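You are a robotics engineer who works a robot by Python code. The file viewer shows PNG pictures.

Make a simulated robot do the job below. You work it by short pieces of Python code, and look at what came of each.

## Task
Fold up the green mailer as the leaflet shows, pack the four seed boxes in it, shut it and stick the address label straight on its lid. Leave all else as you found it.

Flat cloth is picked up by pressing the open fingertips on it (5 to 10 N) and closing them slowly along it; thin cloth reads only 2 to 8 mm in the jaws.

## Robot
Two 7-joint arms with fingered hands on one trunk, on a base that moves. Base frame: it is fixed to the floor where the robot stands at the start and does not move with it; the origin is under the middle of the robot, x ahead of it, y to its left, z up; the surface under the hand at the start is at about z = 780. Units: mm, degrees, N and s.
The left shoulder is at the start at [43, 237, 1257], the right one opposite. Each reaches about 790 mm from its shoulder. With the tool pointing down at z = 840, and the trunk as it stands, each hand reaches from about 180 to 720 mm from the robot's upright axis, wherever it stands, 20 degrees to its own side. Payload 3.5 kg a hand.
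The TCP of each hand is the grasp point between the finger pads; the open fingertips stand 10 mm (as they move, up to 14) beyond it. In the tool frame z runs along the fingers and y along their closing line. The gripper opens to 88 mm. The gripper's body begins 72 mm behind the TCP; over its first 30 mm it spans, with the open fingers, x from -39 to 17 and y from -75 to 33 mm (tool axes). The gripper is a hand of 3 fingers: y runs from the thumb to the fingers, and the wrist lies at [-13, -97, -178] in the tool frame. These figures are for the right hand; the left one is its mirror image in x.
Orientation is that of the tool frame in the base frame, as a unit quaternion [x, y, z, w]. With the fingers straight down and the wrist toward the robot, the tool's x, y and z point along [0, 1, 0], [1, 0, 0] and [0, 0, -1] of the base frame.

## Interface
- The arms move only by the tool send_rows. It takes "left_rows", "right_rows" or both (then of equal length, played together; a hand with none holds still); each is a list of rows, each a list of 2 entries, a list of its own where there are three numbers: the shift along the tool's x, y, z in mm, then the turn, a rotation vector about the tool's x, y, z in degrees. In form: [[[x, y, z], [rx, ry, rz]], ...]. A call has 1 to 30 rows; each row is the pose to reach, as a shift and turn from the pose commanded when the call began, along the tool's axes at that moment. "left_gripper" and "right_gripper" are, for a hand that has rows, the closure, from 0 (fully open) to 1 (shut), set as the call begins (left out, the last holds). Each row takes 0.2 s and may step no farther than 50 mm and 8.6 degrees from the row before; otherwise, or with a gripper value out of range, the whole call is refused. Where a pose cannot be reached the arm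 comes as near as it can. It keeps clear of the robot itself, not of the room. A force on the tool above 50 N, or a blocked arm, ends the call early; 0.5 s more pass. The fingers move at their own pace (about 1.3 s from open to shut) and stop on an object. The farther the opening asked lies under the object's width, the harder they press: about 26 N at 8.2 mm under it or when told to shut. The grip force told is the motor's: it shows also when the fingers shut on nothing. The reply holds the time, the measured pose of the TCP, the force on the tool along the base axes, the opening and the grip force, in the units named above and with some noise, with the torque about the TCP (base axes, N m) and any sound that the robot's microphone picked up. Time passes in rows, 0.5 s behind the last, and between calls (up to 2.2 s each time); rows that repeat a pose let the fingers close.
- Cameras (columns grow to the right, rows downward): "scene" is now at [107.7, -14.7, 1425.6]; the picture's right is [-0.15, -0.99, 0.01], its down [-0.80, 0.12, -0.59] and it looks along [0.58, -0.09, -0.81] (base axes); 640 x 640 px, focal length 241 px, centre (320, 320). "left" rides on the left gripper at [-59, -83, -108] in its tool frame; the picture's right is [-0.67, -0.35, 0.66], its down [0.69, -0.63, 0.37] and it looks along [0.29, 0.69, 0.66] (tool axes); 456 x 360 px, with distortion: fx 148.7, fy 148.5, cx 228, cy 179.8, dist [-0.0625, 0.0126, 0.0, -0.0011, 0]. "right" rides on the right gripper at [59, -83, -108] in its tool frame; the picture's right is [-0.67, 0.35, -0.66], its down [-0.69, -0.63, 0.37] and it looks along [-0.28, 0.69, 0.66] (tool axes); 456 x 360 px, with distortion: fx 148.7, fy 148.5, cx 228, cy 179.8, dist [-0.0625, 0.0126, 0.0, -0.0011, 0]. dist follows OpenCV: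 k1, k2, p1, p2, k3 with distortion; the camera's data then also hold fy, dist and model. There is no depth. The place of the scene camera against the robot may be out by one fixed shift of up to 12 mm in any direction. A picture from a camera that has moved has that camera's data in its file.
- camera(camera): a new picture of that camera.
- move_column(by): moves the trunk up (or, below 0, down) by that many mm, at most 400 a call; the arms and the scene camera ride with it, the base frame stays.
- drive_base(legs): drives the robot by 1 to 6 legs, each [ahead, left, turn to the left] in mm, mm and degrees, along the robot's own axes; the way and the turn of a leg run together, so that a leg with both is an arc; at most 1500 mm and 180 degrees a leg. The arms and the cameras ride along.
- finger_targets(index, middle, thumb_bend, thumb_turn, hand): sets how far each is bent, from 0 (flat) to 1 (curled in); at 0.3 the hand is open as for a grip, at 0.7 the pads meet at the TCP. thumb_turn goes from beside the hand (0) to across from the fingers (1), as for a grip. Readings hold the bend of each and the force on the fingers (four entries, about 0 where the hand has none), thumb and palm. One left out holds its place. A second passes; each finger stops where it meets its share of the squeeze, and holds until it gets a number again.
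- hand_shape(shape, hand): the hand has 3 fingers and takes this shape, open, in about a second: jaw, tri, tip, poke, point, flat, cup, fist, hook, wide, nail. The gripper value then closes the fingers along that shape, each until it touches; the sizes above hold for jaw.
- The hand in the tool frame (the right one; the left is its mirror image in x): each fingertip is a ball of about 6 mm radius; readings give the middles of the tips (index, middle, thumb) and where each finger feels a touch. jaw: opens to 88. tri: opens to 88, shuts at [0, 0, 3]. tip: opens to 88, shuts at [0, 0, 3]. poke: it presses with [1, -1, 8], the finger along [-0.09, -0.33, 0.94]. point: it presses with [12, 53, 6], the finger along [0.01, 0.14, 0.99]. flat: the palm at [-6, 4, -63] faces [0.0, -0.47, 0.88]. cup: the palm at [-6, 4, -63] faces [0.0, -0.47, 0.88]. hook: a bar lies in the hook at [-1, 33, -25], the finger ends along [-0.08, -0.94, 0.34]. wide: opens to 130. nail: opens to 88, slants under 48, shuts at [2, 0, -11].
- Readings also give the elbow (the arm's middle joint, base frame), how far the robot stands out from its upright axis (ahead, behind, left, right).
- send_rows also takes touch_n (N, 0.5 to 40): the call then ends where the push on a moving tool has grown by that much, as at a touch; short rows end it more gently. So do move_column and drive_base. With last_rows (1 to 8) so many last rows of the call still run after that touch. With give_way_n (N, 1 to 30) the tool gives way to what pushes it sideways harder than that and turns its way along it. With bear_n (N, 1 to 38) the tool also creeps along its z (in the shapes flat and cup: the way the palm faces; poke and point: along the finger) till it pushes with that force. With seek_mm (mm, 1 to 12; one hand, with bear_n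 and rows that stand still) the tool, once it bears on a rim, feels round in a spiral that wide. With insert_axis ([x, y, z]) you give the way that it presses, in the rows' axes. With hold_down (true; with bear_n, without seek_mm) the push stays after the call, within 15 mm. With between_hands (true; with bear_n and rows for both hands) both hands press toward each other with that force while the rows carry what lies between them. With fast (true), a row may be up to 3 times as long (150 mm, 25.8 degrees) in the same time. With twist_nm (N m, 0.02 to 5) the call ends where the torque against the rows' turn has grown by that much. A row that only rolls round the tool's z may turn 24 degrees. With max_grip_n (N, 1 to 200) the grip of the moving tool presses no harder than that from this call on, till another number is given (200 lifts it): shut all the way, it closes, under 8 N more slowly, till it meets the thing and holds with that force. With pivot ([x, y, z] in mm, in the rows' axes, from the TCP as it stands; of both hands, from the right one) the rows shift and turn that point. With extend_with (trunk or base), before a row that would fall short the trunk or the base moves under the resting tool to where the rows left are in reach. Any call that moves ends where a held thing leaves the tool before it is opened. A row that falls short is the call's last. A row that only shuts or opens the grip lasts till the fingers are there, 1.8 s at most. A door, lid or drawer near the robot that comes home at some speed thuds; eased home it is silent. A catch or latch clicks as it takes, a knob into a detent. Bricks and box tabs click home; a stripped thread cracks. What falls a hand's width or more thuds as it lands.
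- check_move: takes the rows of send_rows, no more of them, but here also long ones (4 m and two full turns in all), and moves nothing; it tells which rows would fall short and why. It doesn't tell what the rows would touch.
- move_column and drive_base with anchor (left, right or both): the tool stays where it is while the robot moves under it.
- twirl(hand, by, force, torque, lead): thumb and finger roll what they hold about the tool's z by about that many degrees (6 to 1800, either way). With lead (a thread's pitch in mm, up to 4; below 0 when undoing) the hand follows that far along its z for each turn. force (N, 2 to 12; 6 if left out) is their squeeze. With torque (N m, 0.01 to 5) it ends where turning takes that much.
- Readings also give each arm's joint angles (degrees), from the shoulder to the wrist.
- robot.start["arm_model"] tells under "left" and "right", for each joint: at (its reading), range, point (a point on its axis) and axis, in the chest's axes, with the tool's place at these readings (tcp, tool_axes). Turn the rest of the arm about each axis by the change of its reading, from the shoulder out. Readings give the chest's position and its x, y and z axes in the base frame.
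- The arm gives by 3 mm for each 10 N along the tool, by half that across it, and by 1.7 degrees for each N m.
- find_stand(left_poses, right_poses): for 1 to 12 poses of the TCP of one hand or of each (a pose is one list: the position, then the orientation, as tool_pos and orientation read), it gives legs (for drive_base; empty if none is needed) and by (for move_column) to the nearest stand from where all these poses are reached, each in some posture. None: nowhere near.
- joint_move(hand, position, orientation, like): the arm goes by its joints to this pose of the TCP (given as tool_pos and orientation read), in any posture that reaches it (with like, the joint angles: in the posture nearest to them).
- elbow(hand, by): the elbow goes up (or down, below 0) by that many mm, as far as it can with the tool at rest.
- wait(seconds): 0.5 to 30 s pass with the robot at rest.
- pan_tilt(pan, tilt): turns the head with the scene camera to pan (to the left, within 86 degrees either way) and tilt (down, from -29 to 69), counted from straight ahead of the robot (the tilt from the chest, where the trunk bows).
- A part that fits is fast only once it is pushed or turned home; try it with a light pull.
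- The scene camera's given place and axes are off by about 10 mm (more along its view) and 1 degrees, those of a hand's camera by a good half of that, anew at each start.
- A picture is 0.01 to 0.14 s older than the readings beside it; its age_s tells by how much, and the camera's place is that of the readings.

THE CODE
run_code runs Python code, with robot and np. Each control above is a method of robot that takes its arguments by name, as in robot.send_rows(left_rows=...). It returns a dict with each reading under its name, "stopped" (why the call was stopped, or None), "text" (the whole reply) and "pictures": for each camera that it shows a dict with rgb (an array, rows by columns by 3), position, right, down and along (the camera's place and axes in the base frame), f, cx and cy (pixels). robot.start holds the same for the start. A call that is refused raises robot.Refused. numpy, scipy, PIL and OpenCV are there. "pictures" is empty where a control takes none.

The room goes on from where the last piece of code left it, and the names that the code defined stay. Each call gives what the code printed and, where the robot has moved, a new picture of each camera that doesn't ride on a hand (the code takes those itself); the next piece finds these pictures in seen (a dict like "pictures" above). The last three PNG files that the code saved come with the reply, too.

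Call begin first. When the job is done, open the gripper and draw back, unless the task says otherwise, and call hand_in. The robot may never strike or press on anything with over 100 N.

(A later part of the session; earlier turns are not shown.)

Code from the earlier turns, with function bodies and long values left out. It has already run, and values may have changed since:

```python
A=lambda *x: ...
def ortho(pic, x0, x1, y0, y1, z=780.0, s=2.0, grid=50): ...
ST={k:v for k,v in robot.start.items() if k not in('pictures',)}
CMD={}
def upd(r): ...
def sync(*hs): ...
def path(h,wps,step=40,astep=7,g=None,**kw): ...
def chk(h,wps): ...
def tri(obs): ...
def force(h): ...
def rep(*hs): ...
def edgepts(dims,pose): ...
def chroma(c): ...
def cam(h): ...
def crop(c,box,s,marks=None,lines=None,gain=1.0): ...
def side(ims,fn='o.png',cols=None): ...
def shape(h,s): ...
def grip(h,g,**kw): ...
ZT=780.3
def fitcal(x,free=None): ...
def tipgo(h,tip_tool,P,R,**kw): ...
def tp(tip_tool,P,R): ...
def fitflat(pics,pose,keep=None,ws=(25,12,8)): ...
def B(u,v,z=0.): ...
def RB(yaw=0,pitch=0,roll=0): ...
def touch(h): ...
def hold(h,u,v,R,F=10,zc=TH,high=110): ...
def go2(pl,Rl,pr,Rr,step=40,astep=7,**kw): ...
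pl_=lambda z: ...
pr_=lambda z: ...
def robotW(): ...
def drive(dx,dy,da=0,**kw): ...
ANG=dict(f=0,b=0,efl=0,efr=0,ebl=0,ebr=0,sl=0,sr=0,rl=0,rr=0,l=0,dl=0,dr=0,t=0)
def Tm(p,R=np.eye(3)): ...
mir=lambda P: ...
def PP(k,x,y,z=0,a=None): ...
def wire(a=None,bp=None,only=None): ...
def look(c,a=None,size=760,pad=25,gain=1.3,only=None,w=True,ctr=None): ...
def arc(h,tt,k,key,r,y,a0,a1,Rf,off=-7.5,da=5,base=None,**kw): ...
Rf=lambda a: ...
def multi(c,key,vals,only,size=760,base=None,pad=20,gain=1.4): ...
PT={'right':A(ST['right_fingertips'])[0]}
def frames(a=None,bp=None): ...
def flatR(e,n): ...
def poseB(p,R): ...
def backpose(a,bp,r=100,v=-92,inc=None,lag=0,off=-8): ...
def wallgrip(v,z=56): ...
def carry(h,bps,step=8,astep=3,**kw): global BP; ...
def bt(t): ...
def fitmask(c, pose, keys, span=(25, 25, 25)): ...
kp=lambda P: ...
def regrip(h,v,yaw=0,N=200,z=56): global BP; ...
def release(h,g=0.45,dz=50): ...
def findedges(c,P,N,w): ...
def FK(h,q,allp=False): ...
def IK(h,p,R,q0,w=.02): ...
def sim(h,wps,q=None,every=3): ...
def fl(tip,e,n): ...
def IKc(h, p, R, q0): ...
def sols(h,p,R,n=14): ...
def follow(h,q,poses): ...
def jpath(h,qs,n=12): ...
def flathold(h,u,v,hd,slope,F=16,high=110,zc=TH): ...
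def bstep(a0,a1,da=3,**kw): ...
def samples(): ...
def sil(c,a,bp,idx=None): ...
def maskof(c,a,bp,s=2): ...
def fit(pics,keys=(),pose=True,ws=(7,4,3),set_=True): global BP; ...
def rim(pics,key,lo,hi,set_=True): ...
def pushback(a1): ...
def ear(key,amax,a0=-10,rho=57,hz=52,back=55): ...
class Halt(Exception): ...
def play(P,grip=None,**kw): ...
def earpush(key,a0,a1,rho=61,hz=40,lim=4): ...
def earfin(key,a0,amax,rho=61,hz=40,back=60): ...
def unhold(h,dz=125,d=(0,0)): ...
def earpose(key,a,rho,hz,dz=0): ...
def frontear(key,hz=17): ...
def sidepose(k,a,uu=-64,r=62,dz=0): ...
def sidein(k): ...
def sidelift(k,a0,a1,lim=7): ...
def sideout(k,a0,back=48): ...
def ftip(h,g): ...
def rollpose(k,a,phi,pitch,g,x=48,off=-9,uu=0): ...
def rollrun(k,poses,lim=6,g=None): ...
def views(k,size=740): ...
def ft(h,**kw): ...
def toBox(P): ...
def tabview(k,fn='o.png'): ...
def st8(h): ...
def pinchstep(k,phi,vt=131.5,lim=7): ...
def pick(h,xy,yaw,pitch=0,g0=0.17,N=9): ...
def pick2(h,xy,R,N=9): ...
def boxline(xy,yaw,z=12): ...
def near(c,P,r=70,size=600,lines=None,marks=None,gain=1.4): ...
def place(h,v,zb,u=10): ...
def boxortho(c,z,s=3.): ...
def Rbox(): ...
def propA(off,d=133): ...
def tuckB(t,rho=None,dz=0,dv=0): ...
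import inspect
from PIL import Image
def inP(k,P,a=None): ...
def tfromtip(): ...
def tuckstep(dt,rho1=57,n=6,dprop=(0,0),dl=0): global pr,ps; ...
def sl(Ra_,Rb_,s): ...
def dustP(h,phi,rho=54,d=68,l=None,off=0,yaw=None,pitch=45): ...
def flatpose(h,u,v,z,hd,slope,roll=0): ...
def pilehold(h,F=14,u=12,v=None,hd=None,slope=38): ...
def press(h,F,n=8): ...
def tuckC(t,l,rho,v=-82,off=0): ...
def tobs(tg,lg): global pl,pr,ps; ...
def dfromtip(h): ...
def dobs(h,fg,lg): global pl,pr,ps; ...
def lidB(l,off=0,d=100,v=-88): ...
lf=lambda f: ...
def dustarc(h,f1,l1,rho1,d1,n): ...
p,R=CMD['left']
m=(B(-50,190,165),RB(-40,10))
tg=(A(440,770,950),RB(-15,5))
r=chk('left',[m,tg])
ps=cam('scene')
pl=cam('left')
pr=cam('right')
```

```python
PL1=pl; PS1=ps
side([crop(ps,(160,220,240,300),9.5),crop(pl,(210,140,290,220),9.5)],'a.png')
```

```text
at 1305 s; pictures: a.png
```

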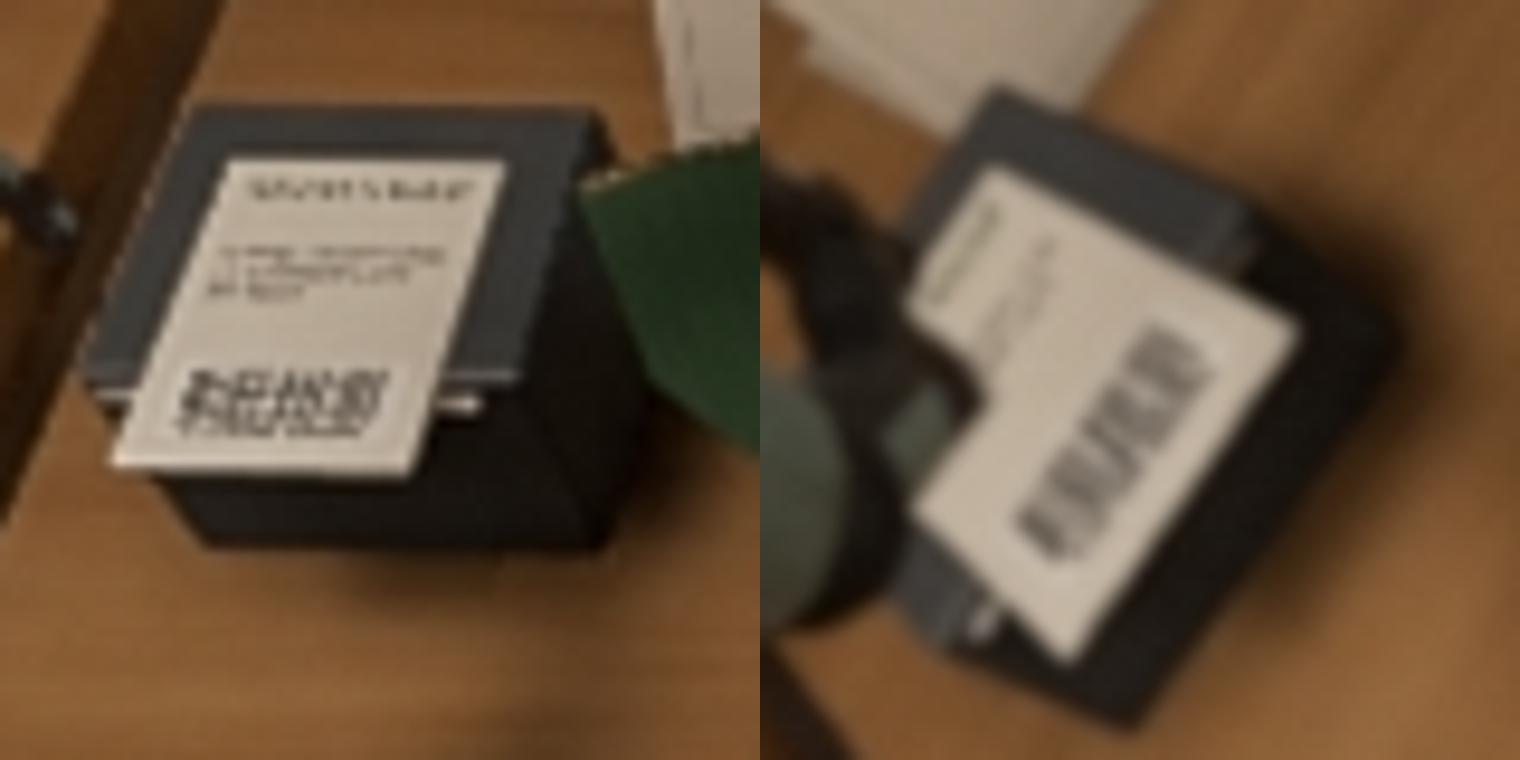

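```python
S=lambda x,y:(ps,160+x/9.5,220+y/9.5); L=lambda x,y:(pl,210+(x-760)/9.5,140+y/9.5)
for n,o in {'lab near right':[S(413,474),L(1301,325)],'lab near left':[S(110,467),L(1068,668)],'lab far right':[S(507,160),L(994,163)],'disp top far right':[S(592,108),L(995,85)],'disp top near right':[S(522,378),L(1250,212)],'disp foot near right':[S(598,548),L(1400,335)],'disp foot near left':[S(205,547),L(1133,733)]}.items():
    P,e=tri(o); print(n,P.round(1),'h',round(P[2]-ZT,1),e)
```

```text
lab near right [508.5 711.1 859.2] h 78.9 [[-0.0, -0.3], [0.3, 0.2]]
lab near left [510.3 790.  857.3] h 77.0 [[0.0, 0.2], [-0.2, -0.2]]
lab far right [623.4 711.1 860.6] h 80.3 [[0.1, 0.2], [-0.2, -0.1]]
disp top far right [647.3 692.3 858.6] h 78.3 [[0.1, 0.4], [-0.4, -0.2]]
disp top near right [547.3 693.8 851.9] h 71.6 [[0.1, 0.4], [-0.5, -0.3]]
disp foot near right [542.4 692.4 791. ] h 10.7 [[-0.0, -0.3], [0.3, 0.2]]
disp foot near left [541.6 806.4 789.5] h 9.2 [[-0.0, 0.1], [-0.0, -0.0]]
at 1305 s; pictures: none, as the robot has not moved
```

```python
m1=tp(PT['right'],B(-40,-190,165),RB(60,35))
path('right',[m1],step=25)
shape('right','flat')
m2=flatpose('right',-35,-70,150,35,38)
r=chk('right',[m2,flatpose('right',-13,-2,135,20,38),flatpose('right',12,-2,40,20,38)])
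if 'every row' in r['text']:
    path('right',[m2],step=25)
    pilehold('right'); press('right',14)
ps=cam('scene'); pl=cam('left'); pr=cam('right')
fit([ps,pr],['l'],ws=(5,3))
side([look(ps),look(pr)],'b.png',2)
```

```text
every row is in reach
right fingertips at the last pose, as now bent (base frame): [[437.0, -33.0, 823.0], [446.0, -50.0, 814.0], [401.0, -16.0, 849.0]]
   >> stopped in row 15 (right hand): the force on the tool changed by as much as was asked; the commanded pose now lies on the row's line, as far along as the tool got
touch stopped in row 15 (right hand): the force on the tool changed by as much as was asked; the commanded pose now lies on the row's line, as far along as the tool got [[6.0, 6.0, 48.0], [20.0, -8.0, 44.0], [-31.0, 18.0, 73.0]] [0.1, 1.2, 0.1, 0.1, 0.0, 0.1]
press [[6.0, 6.0, 44.0], [23.0, -8.0, 42.0], [-31.0, 18.0, 68.0]] [-2.3 -1.1 11.8] [0.3, 11.6, 0.1, 0.0, 0.1, 0.0]
fit [404.3 443.9   1.2] {'l': 6.5} sd [0.1 0.3 0.1 0.2] n [102, 60] med 0.5
at 1318 s; pictures: scene, b.png
```

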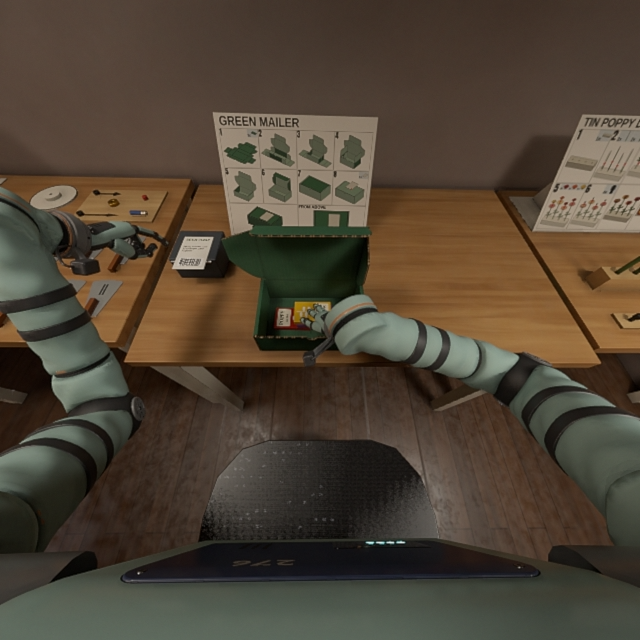

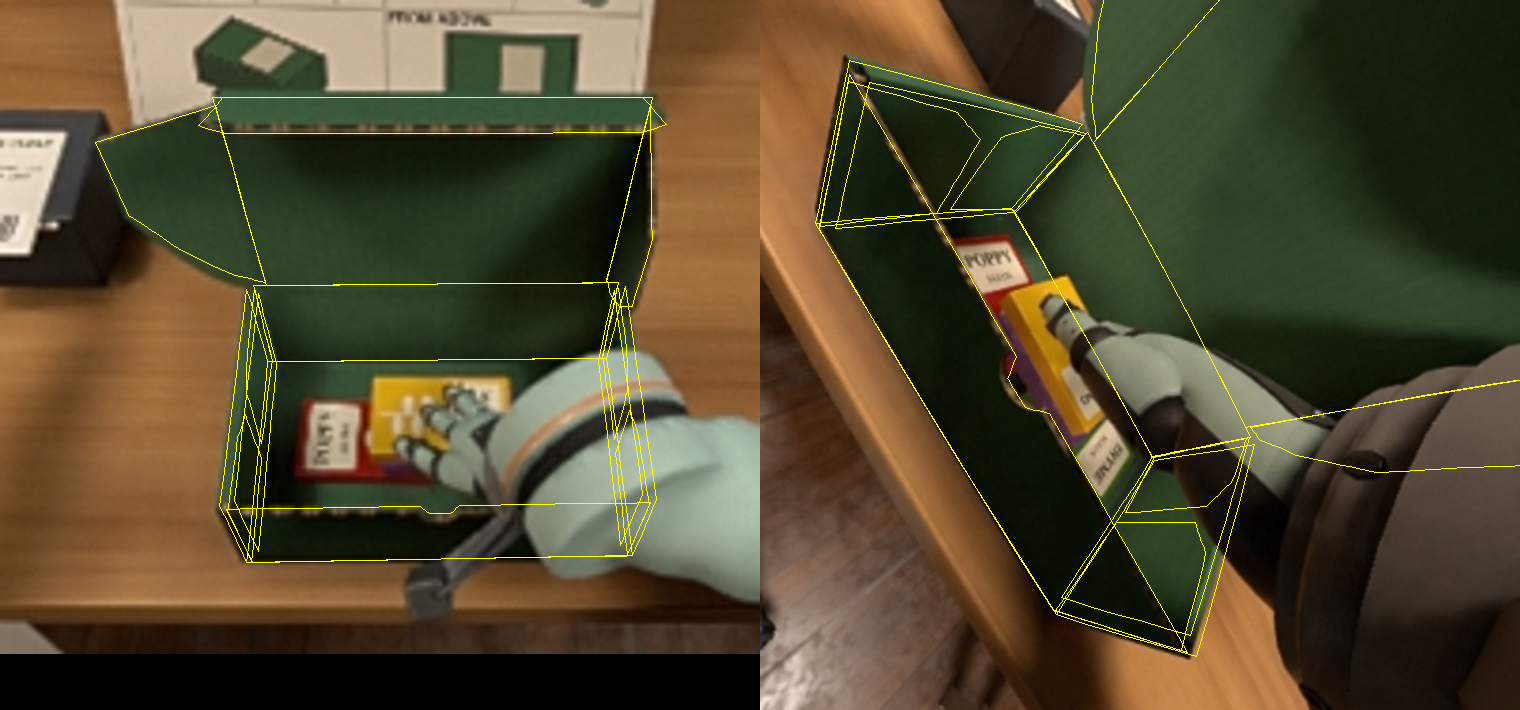

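```python
fit([ps,pr,pl],['l'],ws=(5,3))
R1=RB(-55,45)
def lidL(l,off=0,d=95,v=85): return tp(PT['left'],PP('l',d,v,6+off,{'l':l}),R1)
def dustP(h,phi,rho=54,d=68,l=None,off=0,yaw=None,pitch=39):
    s=1 if h=='right' else -1; k='dr' if h=='right' else 'dl'
    yaw=np.interp(phi,[0,135],[90,82]) if yaw is None else yaw
    a={k:phi}; 
    if l is not None: a['l']=l
    return tp(PT[h],PP(k,rho,s*d,-9-off,a),RB(s*yaw,pitch))
wb=tp(PT['left'],B(20,205,170),R1)
w1=tp(PT['left'],B(45,205,160),RB(-65,42)); w2=tp(PT['left'],B(115,205,155),RB(-78,39))
chk('left',[wb,lidL(6,off=40),lidL(-21),lidL(15),w1,w2,dustP('left',0,l=-6,off=16),dustP('left',60,l=10),dustP('left',138,l=3)])
rep('left')
```

```text
fit [404.3 443.8   1.3] {'l': 6.5} sd [0.1 0.2 0.1 0.2] n [100, 53, 53] med 0.41
every row is in reach
left fingertips at the last pose, as now bent (base frame): [[476.0, 34.0, 927.0], [488.0, 111.0, 928.0], [469.0, 69.0, 928.0]]
t=1317.6 stopped=None
 left p=[442.4 770.6 950.5] z=[ 0.08 -0.02 -1.  ] y=[ 0.96 -0.26  0.09] F=[ 0.9 -0.3  0. ] gap=80.7 grip=0.0 ff=[0.0, 0.1, 0.1, 0.0, 0.0, 0.1] J=[33, 19, 28, 116, 82, -136, 34]
    tips=[[489.4, 746.4, 954.7], [435.3, 781.3, 997.8], [461.0, 750.0, 975.8]]
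at 1318 s; pictures: scene
```

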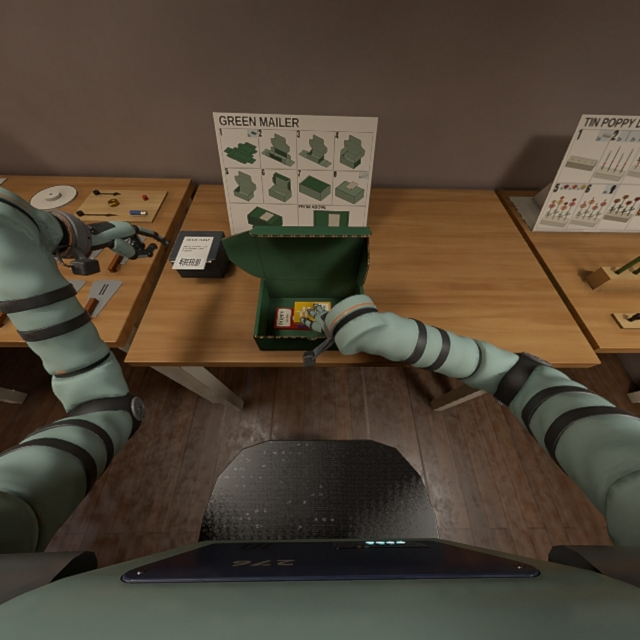

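```python
path('left',[wb,lidL(6,off=40),lidL(6,off=5)],step=20)
r=play({'left':[lidL(l) for l in np.arange(5,-23,-3)]},touch_n=6)
print(force('left').round(1),ST['left_finger forces'])
path('left',[lidL(0),lidL(15),w1],step=14)
ps=cam('scene'); pr=cam('right'); pl=cam('left'); ANG.update(l=-7)
fit([ps,pr,pl],['l'],ws=(10,7,5,3))
print([k for k in ST if 'elbow' in k], ST.get('left_elbow'))
path('left',[w2,dustP('left',0,rho=55,d=60,off=16)],step=20)
ps=cam('scene'); pl=cam('left')
side([look(ps,pad=60),look(pl,pad=60)],'a.png',2)
```

```text
!! left off by 3.0 [-0.9 -0.7 -2.8]
[-1.7 -0.3  0.7] [1.9, 0.1, 0.0, 0.0, 0.1, 0.0]
fit [405.1 444.3   0.9] {'l': -5.1} sd [0.1 0.2 0.1 0.2] n [77, 54, 131] med 0.39
['left_elbow', 'right_elbow'] [143.2, 368.3, 901.7]
at 1330 s; pictures: scene, a.png
```

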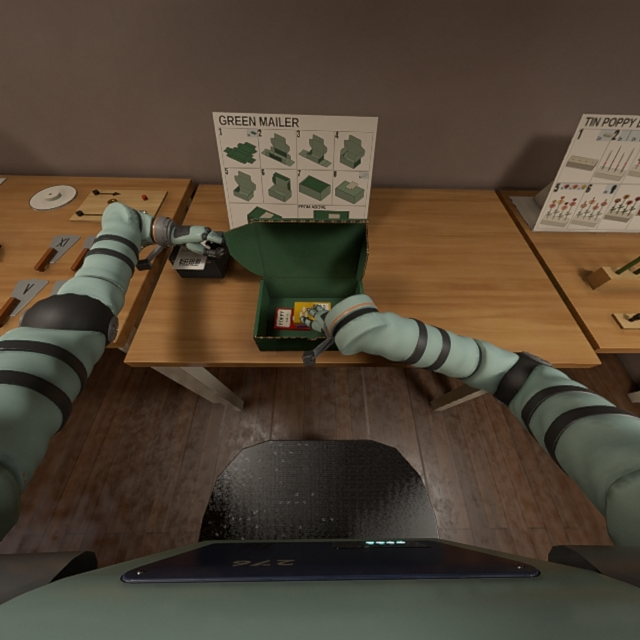

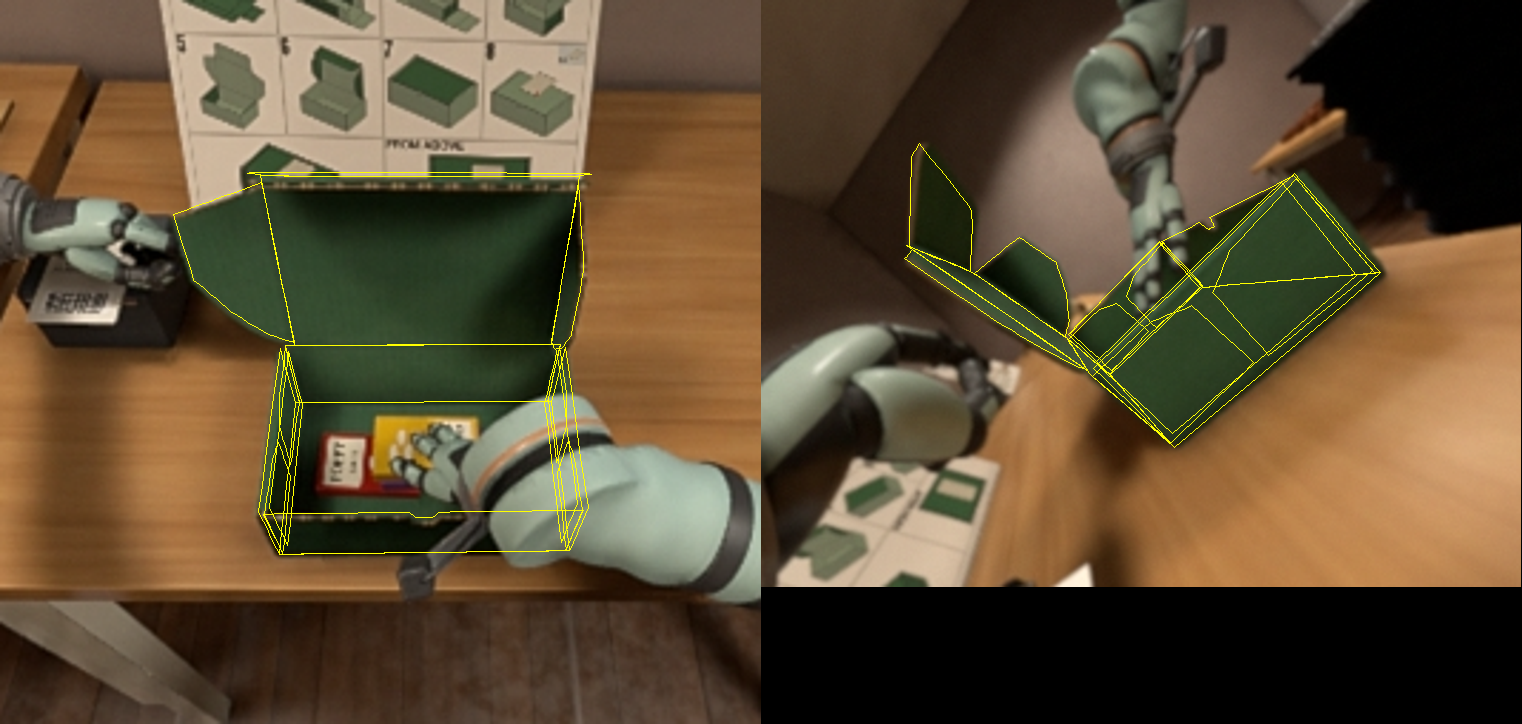

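```python
print(ST.get('left_elbow'))
path('left',[dustP('left',0,rho=55,d=58,off=3)],step=10)
lf=lambda f: np.interp(f,[0,15,35,50,80],[-5,6,12,13,10])
W=[dustP('left',f,rho=np.interp(f,[0,45],[54,47]),d=58,l=lf(f)) for f in np.arange(0,73,3)]
r=play({'left':W},touch_n=7)
dobs('left',68,14)
```

```text
[314.6, 293.0, 1013.7]
[ 1.3  3.6 -0.3] [3.0, 0.0, 0.1, 0.0, 0.1, 0.0]
fit [405.  444.9   0.8] {'l': 16.8} sd [0.1 0.2 0.1 0.1] n [126, 44, 103] med 0.36
from tip 68.14314992658376
rim dl 57.0 [(62.0, 0.038), (70.5, 0.02), (43.0, 0.0)]
tip in flap [ 40.9 -61.4  -9. ]
at 1336 s; pictures: scene, a.png
```

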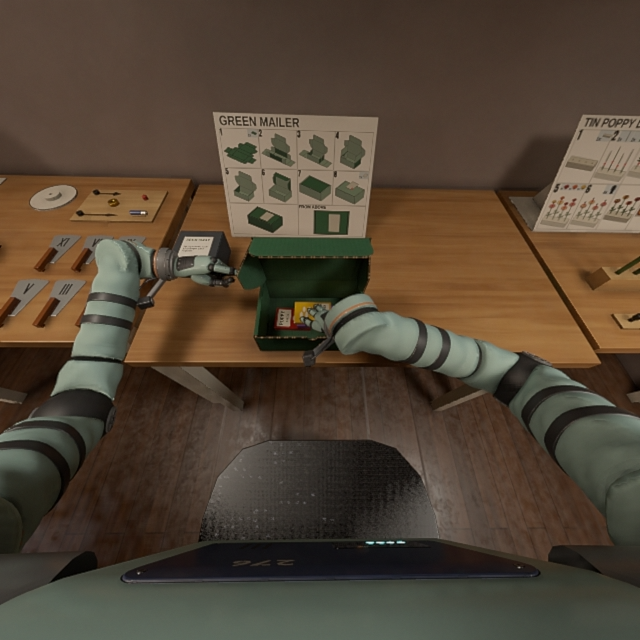

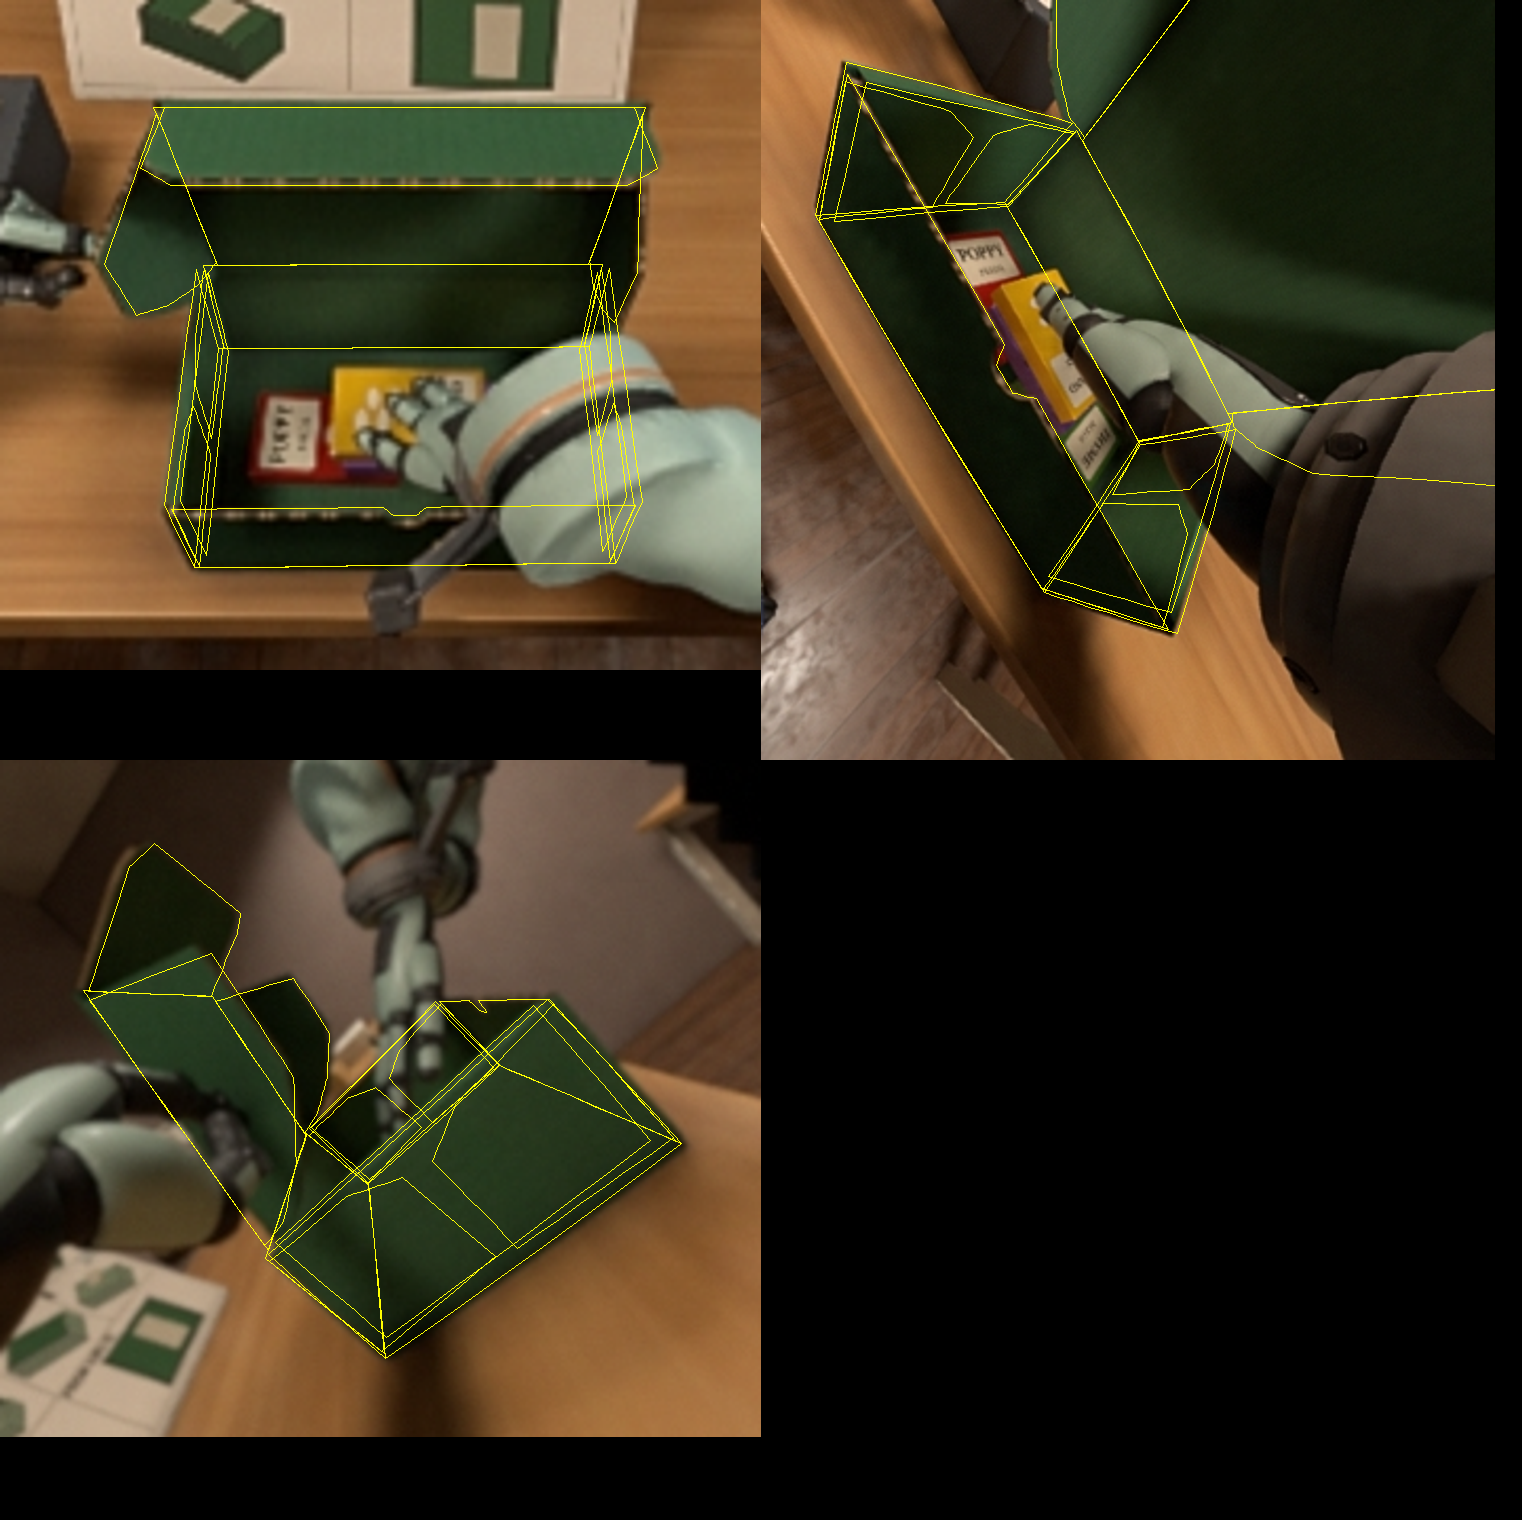

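```python
sync('left')
dustarc('left',125,8,48,62,18)
dobs('left',122,9)
```

```text
off [-0.4 -0.2  0.3]
[-0.4  1.7  0.3] [2.4, 0.1, 0.0, 0.0, 0.0, 0.0]
fit [405.1 443.8   1. ] {'l': 9.0} sd [0.1 0.1 0.1 0.1] n [122, 67, 90] med 0.39
from tip 123.60584323375278
rim dl 127.5 [(128.5, 0.042), (99.0, 0.0), (126.5, 0.021)]
tip in flap [ 47.2 -62.7  -9. ]
at 1340 s; pictures: scene, a.png
```

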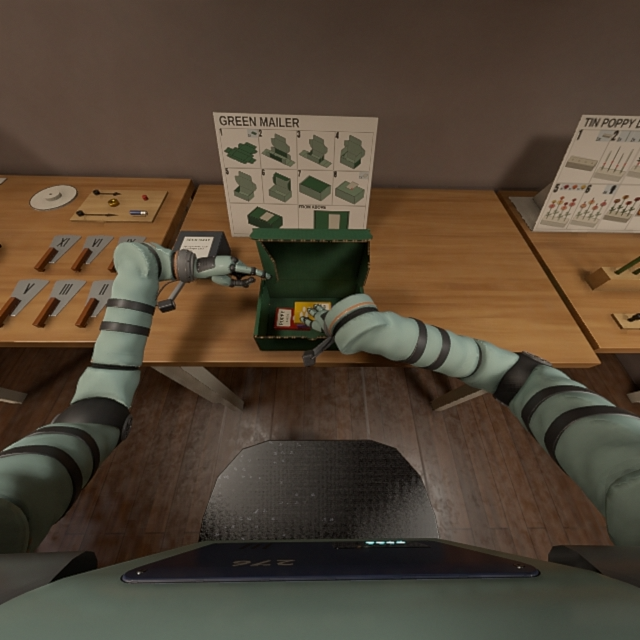

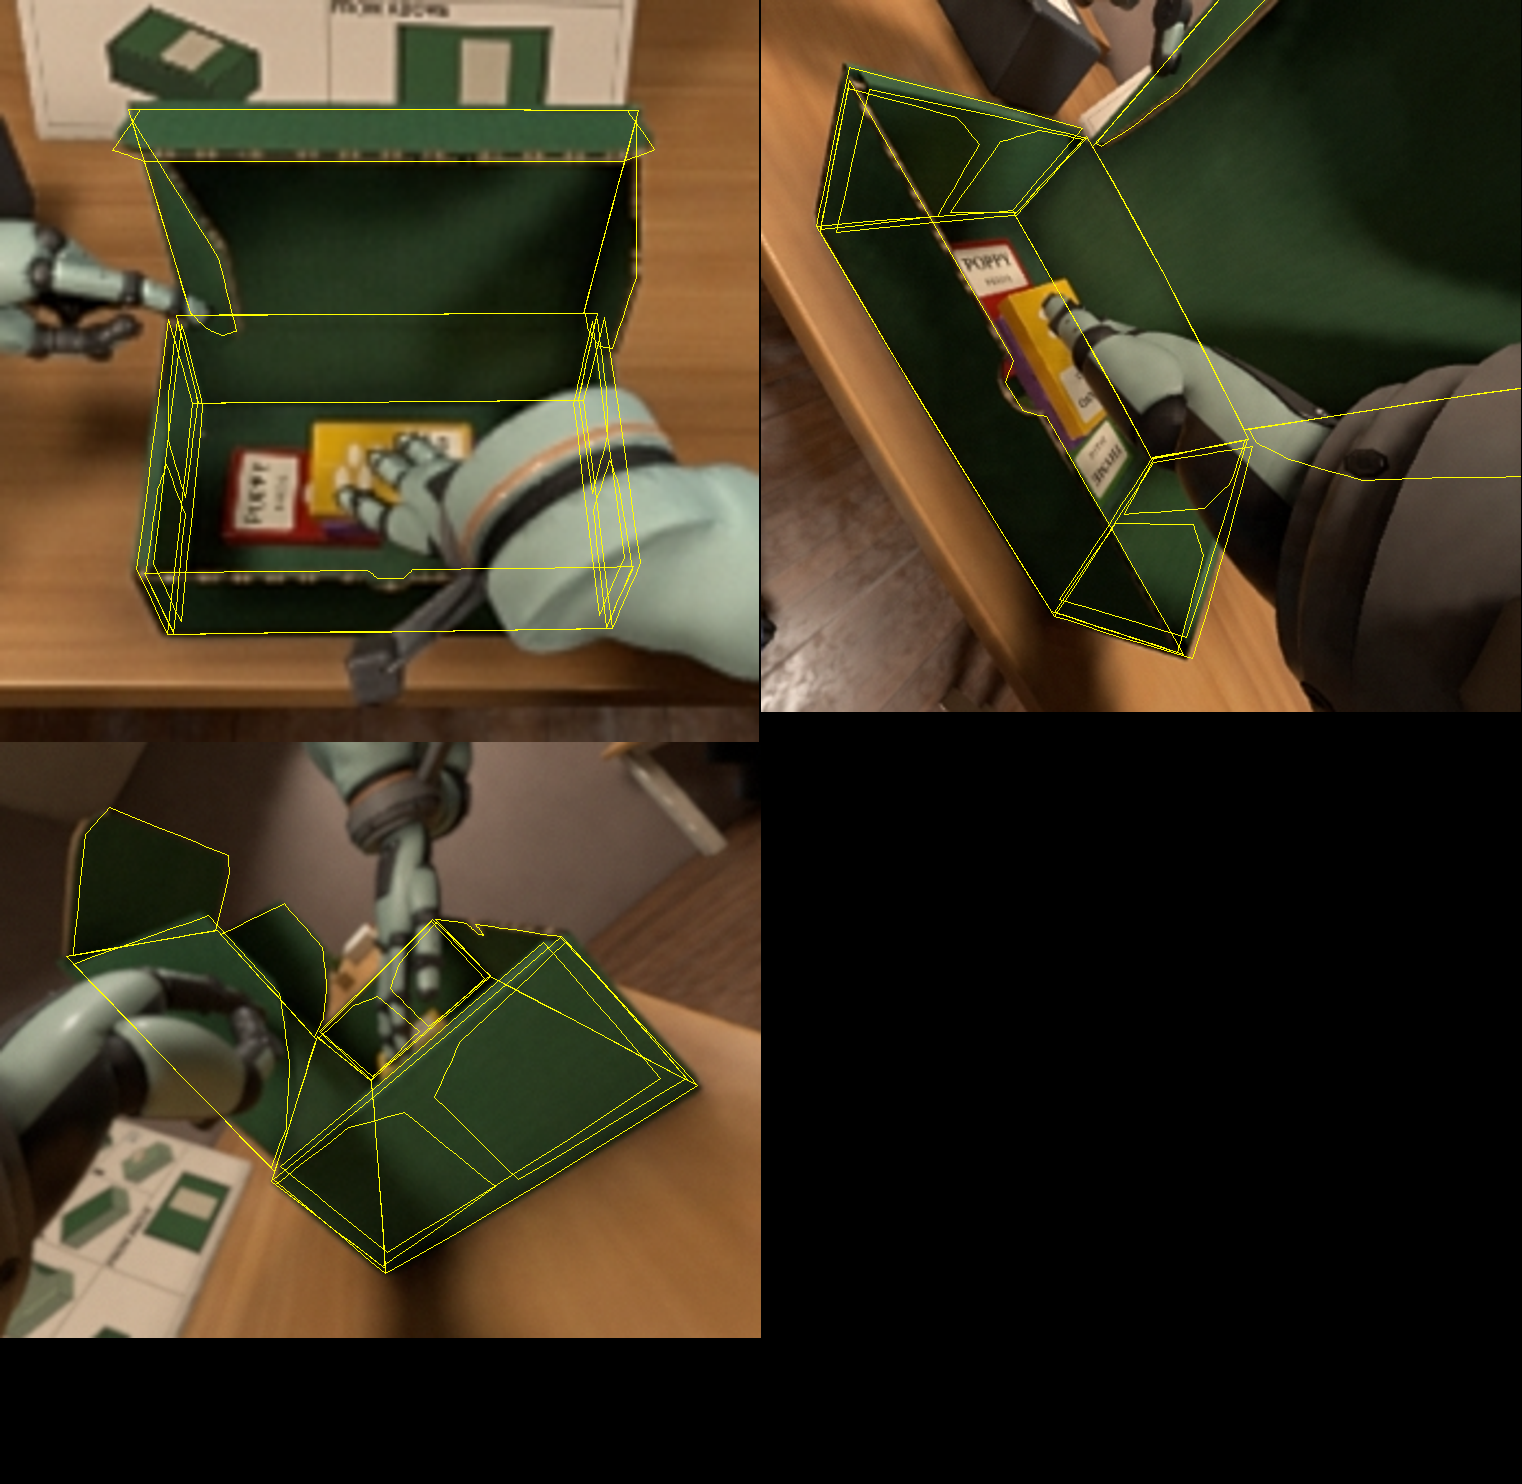

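```python
sync('left')
dustarc('left',136,6,48,62,5)
dobs('left',135,6)
l0=ANG['l']
W=[dustP('left',f,rho=50,d=63,l=l0+3) for f in np.linspace(128,75,9)]
play({'left':W+[(W[-1][0]+A(0,25,5),W[-1][1]),(W[-1][0]+A(-20,45,25),W[-1][1])]})
ps=cam('scene'); pr=cam('right'); pl=cam('left'); ANG.update(dl=91,l=l0+3)
fit([ps,pr,pl],['l','dl'],ws=(8,5,3)); rim([ps,pr],'dl',75,110,False); rim([ps,pl],'dr',75,110,False)
side([look(ps),look(pr),look(pl),look(ps,w=False,gain=1.8)],'b.png',2)
import os; os.remove('a.png')
```

```text
off [ 1.  -0.3  0.4]
[-1.4  2.9 -0.5] [2.9, 0.1, 0.1, 0.0, 0.1, 0.1]
fit [404.8 445.    0.8] {'l': 5.3} sd [0.2 0.1 0.1 0.2] n [114, 50, 79] med 0.38
from tip 137.9388348212003
rim dl 141.0 [(142.0, 0.041), (110.0, 0.003), (140.0, 0.028)]
tip in flap [ 47.7 -63.1  -9. ]
fit [405.1 444.5   1.1] {'l': 6.8, 'dl': 93.5} sd [0.1 0.2 0.1 0.2 0.6] n [111, 42, 98] med 0.39
rim dl 92.0 [(92.0, 0.041), (108.5, 0.0)]
rim dr 91.0 [(91.0, 0.033), (85.0, 0.001)]
at 1344 s; pictures: scene, b.png
```

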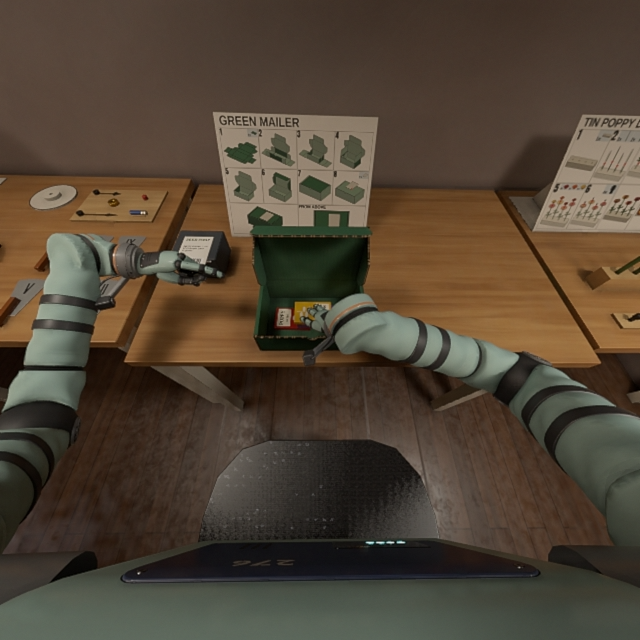

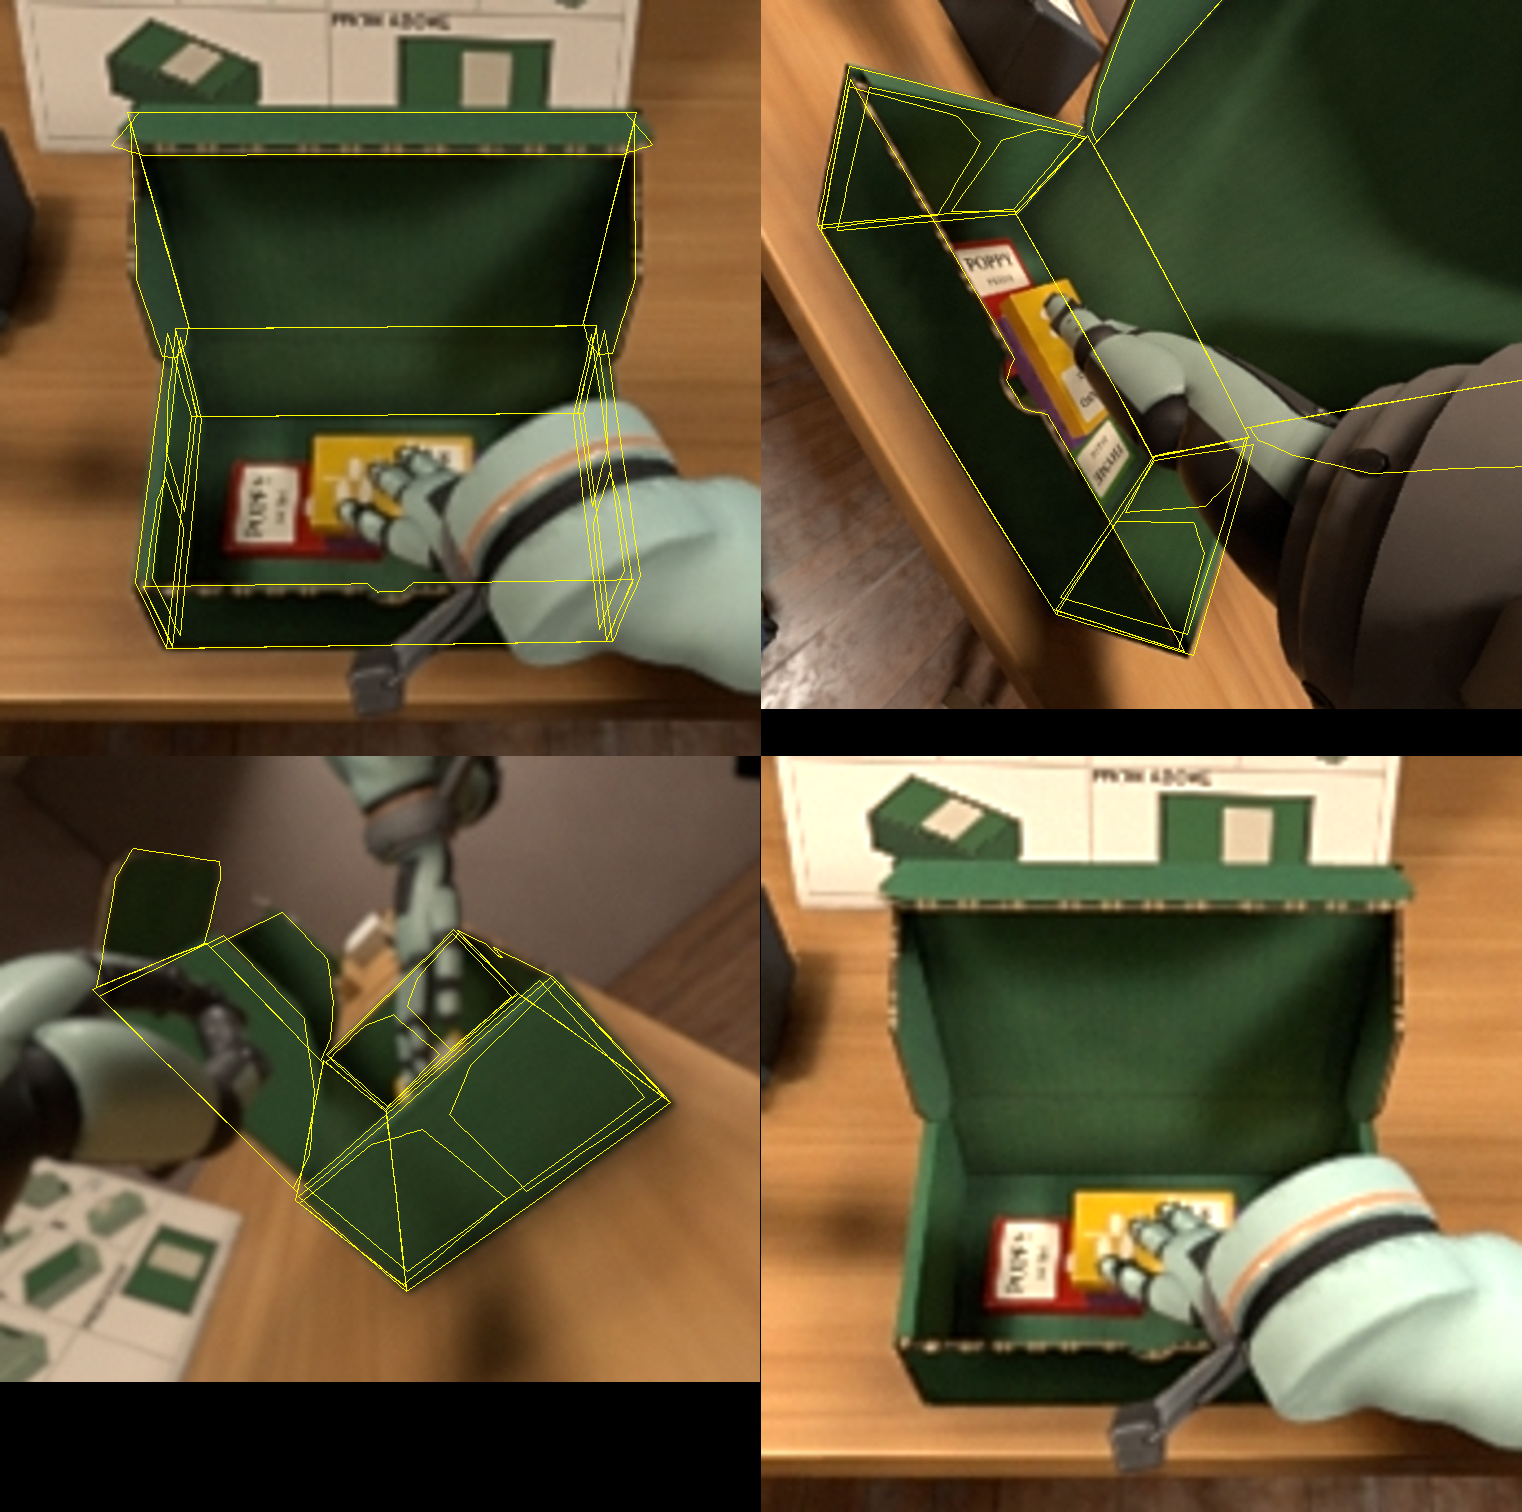

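```python
ANG['dl']=92.5
sync('right'); p,R=CMD['right']
path('right',[(p+A(0,0,16),R)],step=5); sync('right')
path('right',[flatpose('right',-13,-2,135,20,38),flatpose('right',-35,-70,150,35,38),flatpose('right',-20,-230,160,55,45)],step=22)
shape('right','jaw'); grip('right',0.0)
sync('left'); p,R=CMD['left']; path('left',[(p+A(-20,0,50),RB(-60,20))],step=25)
shape('left','jaw'); grip('left',0.49)
print(robotW()); rep()
print(ST['left_fingertips'],ST['right_fingertips'])
```

```text
!! right off by 4.2 [-0.6  0.7 -4.1]
(array([-56.6, 431.7]), 0.0)
t=1356.2 stopped=None
 left p=[401.2 662.8 961.2] z=[ 0.18 -0.29 -0.94] y=[ 0.48 -0.81  0.34] F=[-0.3 -0.4  0.9] gap=44.4 grip=0.0 ff=[0.0, 0.1, 0.0, 0.1, 0.0, 0.0] J=[21, 45, 7, 117, 111, -90, -2]
    tips=[[411.2, 635.8, 967.6], [423.4, 643.6, 968.2], [387.4, 684.8, 949.1]]
 right p=[342.6 141.1 945.6] z=[-0.17 -0.24 -0.96] y=[ 0.53  0.79 -0.3 ] F=[ 0.  -0.4 -0.6] gap=87.2 grip=0.1 ff=[0.0, 0.1, 0.1, 0.1, 0.0, 0.0] J=[30, 58, -4, 122, 122, -126, 33]
    tips=[[364.4, 182.6, 928.8], [376.2, 175.2, 927.6], [315.6, 101.4, 959.8]]
[[-5.3, 28.8, 3.6], [9.1, 28.6, 3.0], [-0.5, -28.5, 2.5]] [[4.9, 49.5, 2.3], [-9.0, 50.2, 3.3], [0.4, -50.1, 0.6]]
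at 1356 s; pictures: scene
```

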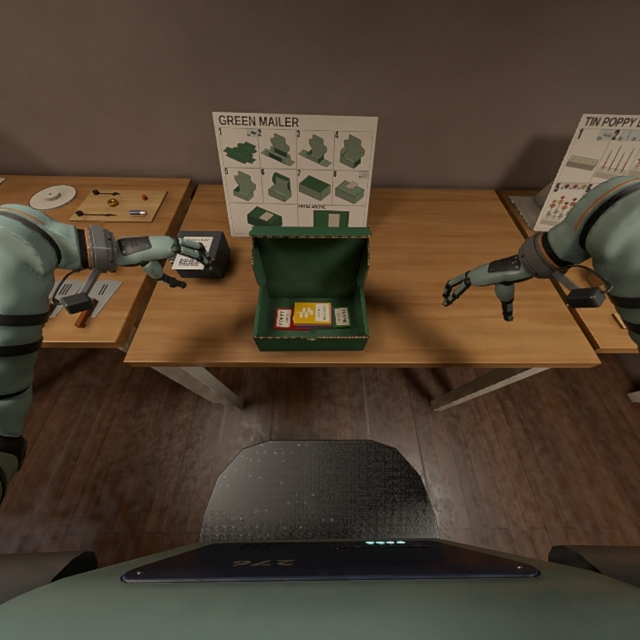

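```python
drive(40,50)
ps=cam('scene'); pl=cam('left'); pr=cam('right')
fit([ps,pl,pr],['l'],ws=(8,5,3)); rim([ps,pl],'t',45,75)
TL=A(ST['left_fingertips']); TR=A(ST['right_fingertips'])
def backstop(gap=1,z=42,v=0,roll=20,pitch=0):
    R=RB(87.4,pitch,roll); return tp((TR[0]+TR[2])/2,PP('b',z-3,v,-9-gap),R)
def closeP(l,t,rho=36,pitch=None,off=0,v=0):
    a={'l':l,'t':t}; Pt=PP('t',rho,v,-9-off,a)
    if pitch is None:
        F=frames(a)['l']; q=inP('l',PP('t',rho,v,-9,a),a); dn=q[2]+9; dd=np.sqrt(57.2**2-dn**2)
        e=-(F[:3,0]*dd+F[:3,2]*dn)/57.2; pitch=max(0,np.degrees(np.arcsin(e[2])))
    return tp(TL[2],Pt,RB(0,pitch)),pitch
for l,t in[(7,61),(25,66),(45,70),(55,88),(65,102),(75,98)]:
    (p,R),pi=closeP(l,t); print(l,t,round(pi,1),'thumb',toBox(p+R@TL[2]).round(),'finger',toBox(p+R@TL[0]).round(),'in lid',inP('l',p+R@TL[0],{'l':l}).round(),'tucktip',toBox(PP('t',70,0,-3,{'l':l,'t':t})).round())
chk('left',[(B(20,150,290),RB(-20,0)),closeP(7,61,off=25)[0]]+[closeP(l,t)[0] for l,t in[(25,66),(45,70),(55,88),(65,102),(75,98)]]+[(B(-64,0,80),RB(0,0))])
bs=backstop(25)
chk('right',[(B(130,-230,130),RB(80,0,15)),(bs[0]+A(0,-60,10),bs[1]),backstop(1)])
side([look(ps),look(ps,w=False,gain=1.8)],'b.png',2)
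```

```text
robot (array([-13.2, 477.8]), 0.0)
fit [403.1 443.9   0.6] {'l': 6.7} sd [0.2 0.2 0.1 0.1] n [161, 127, 94] med 0.55
rim t 61.5 [(61.5, 0.083), (74.0, 0.012)]
7 61 0 thumb [ 44.   0. 253.] finger [101.  -5. 252.] in lid [171.  -5. -30.] tucktip [ 11.   0. 262.]
25 66 0 thumb [ -9.  -0. 229.] finger [ 48.  -5. 228.] in lid [151.  -5. -24.] tucktip [-43.   0. 225.]
45 70 0 thumb [-55.   0. 187.] finger [  3.  -5. 186.] in lid [132.  -5. -11.] tucktip [-84.   0. 169.]
55 88 12.8 thumb [-66.   0. 151.] finger [-10.  -5. 163.] in lid [124.  -5.  -8.] tucktip [-83.   0. 121.]
65 102 25.2 thumb [-69.   0. 119.] finger [-17.  -5. 142.] in lid [116.  -5.  -8.] tucktip [-73.   0.  85.]
75 98 34.9 thumb [-76.   0.  93.] finger [-28.  -5. 125.] in lid [119.  -5.  -8.] tucktip [-76.  -0.  59.]
left hand would fall short: row 6, 7, 8 (row 6: joint 7 at its end (1 is at the shoulder); short by 28.0 mm and 12.0 degrees; another posture of the arm reaches the last pose; with extend_with the robot looks for a place from which the rows are in reach)
left fingertips at the last pose, as now bent (base frame): [[397.0, -44.0, 859.0], [397.0, -30.0, 859.0], [340.0, -36.0, 860.0]]
every row is in reach
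right fingertips at the last pose, as now bent (base frame): [[524.0, 4.0, 822.0], [537.0, 3.0, 816.0], [520.0, -95.0, 822.0]]
at 1358 s; pictures: scene, b.png
```

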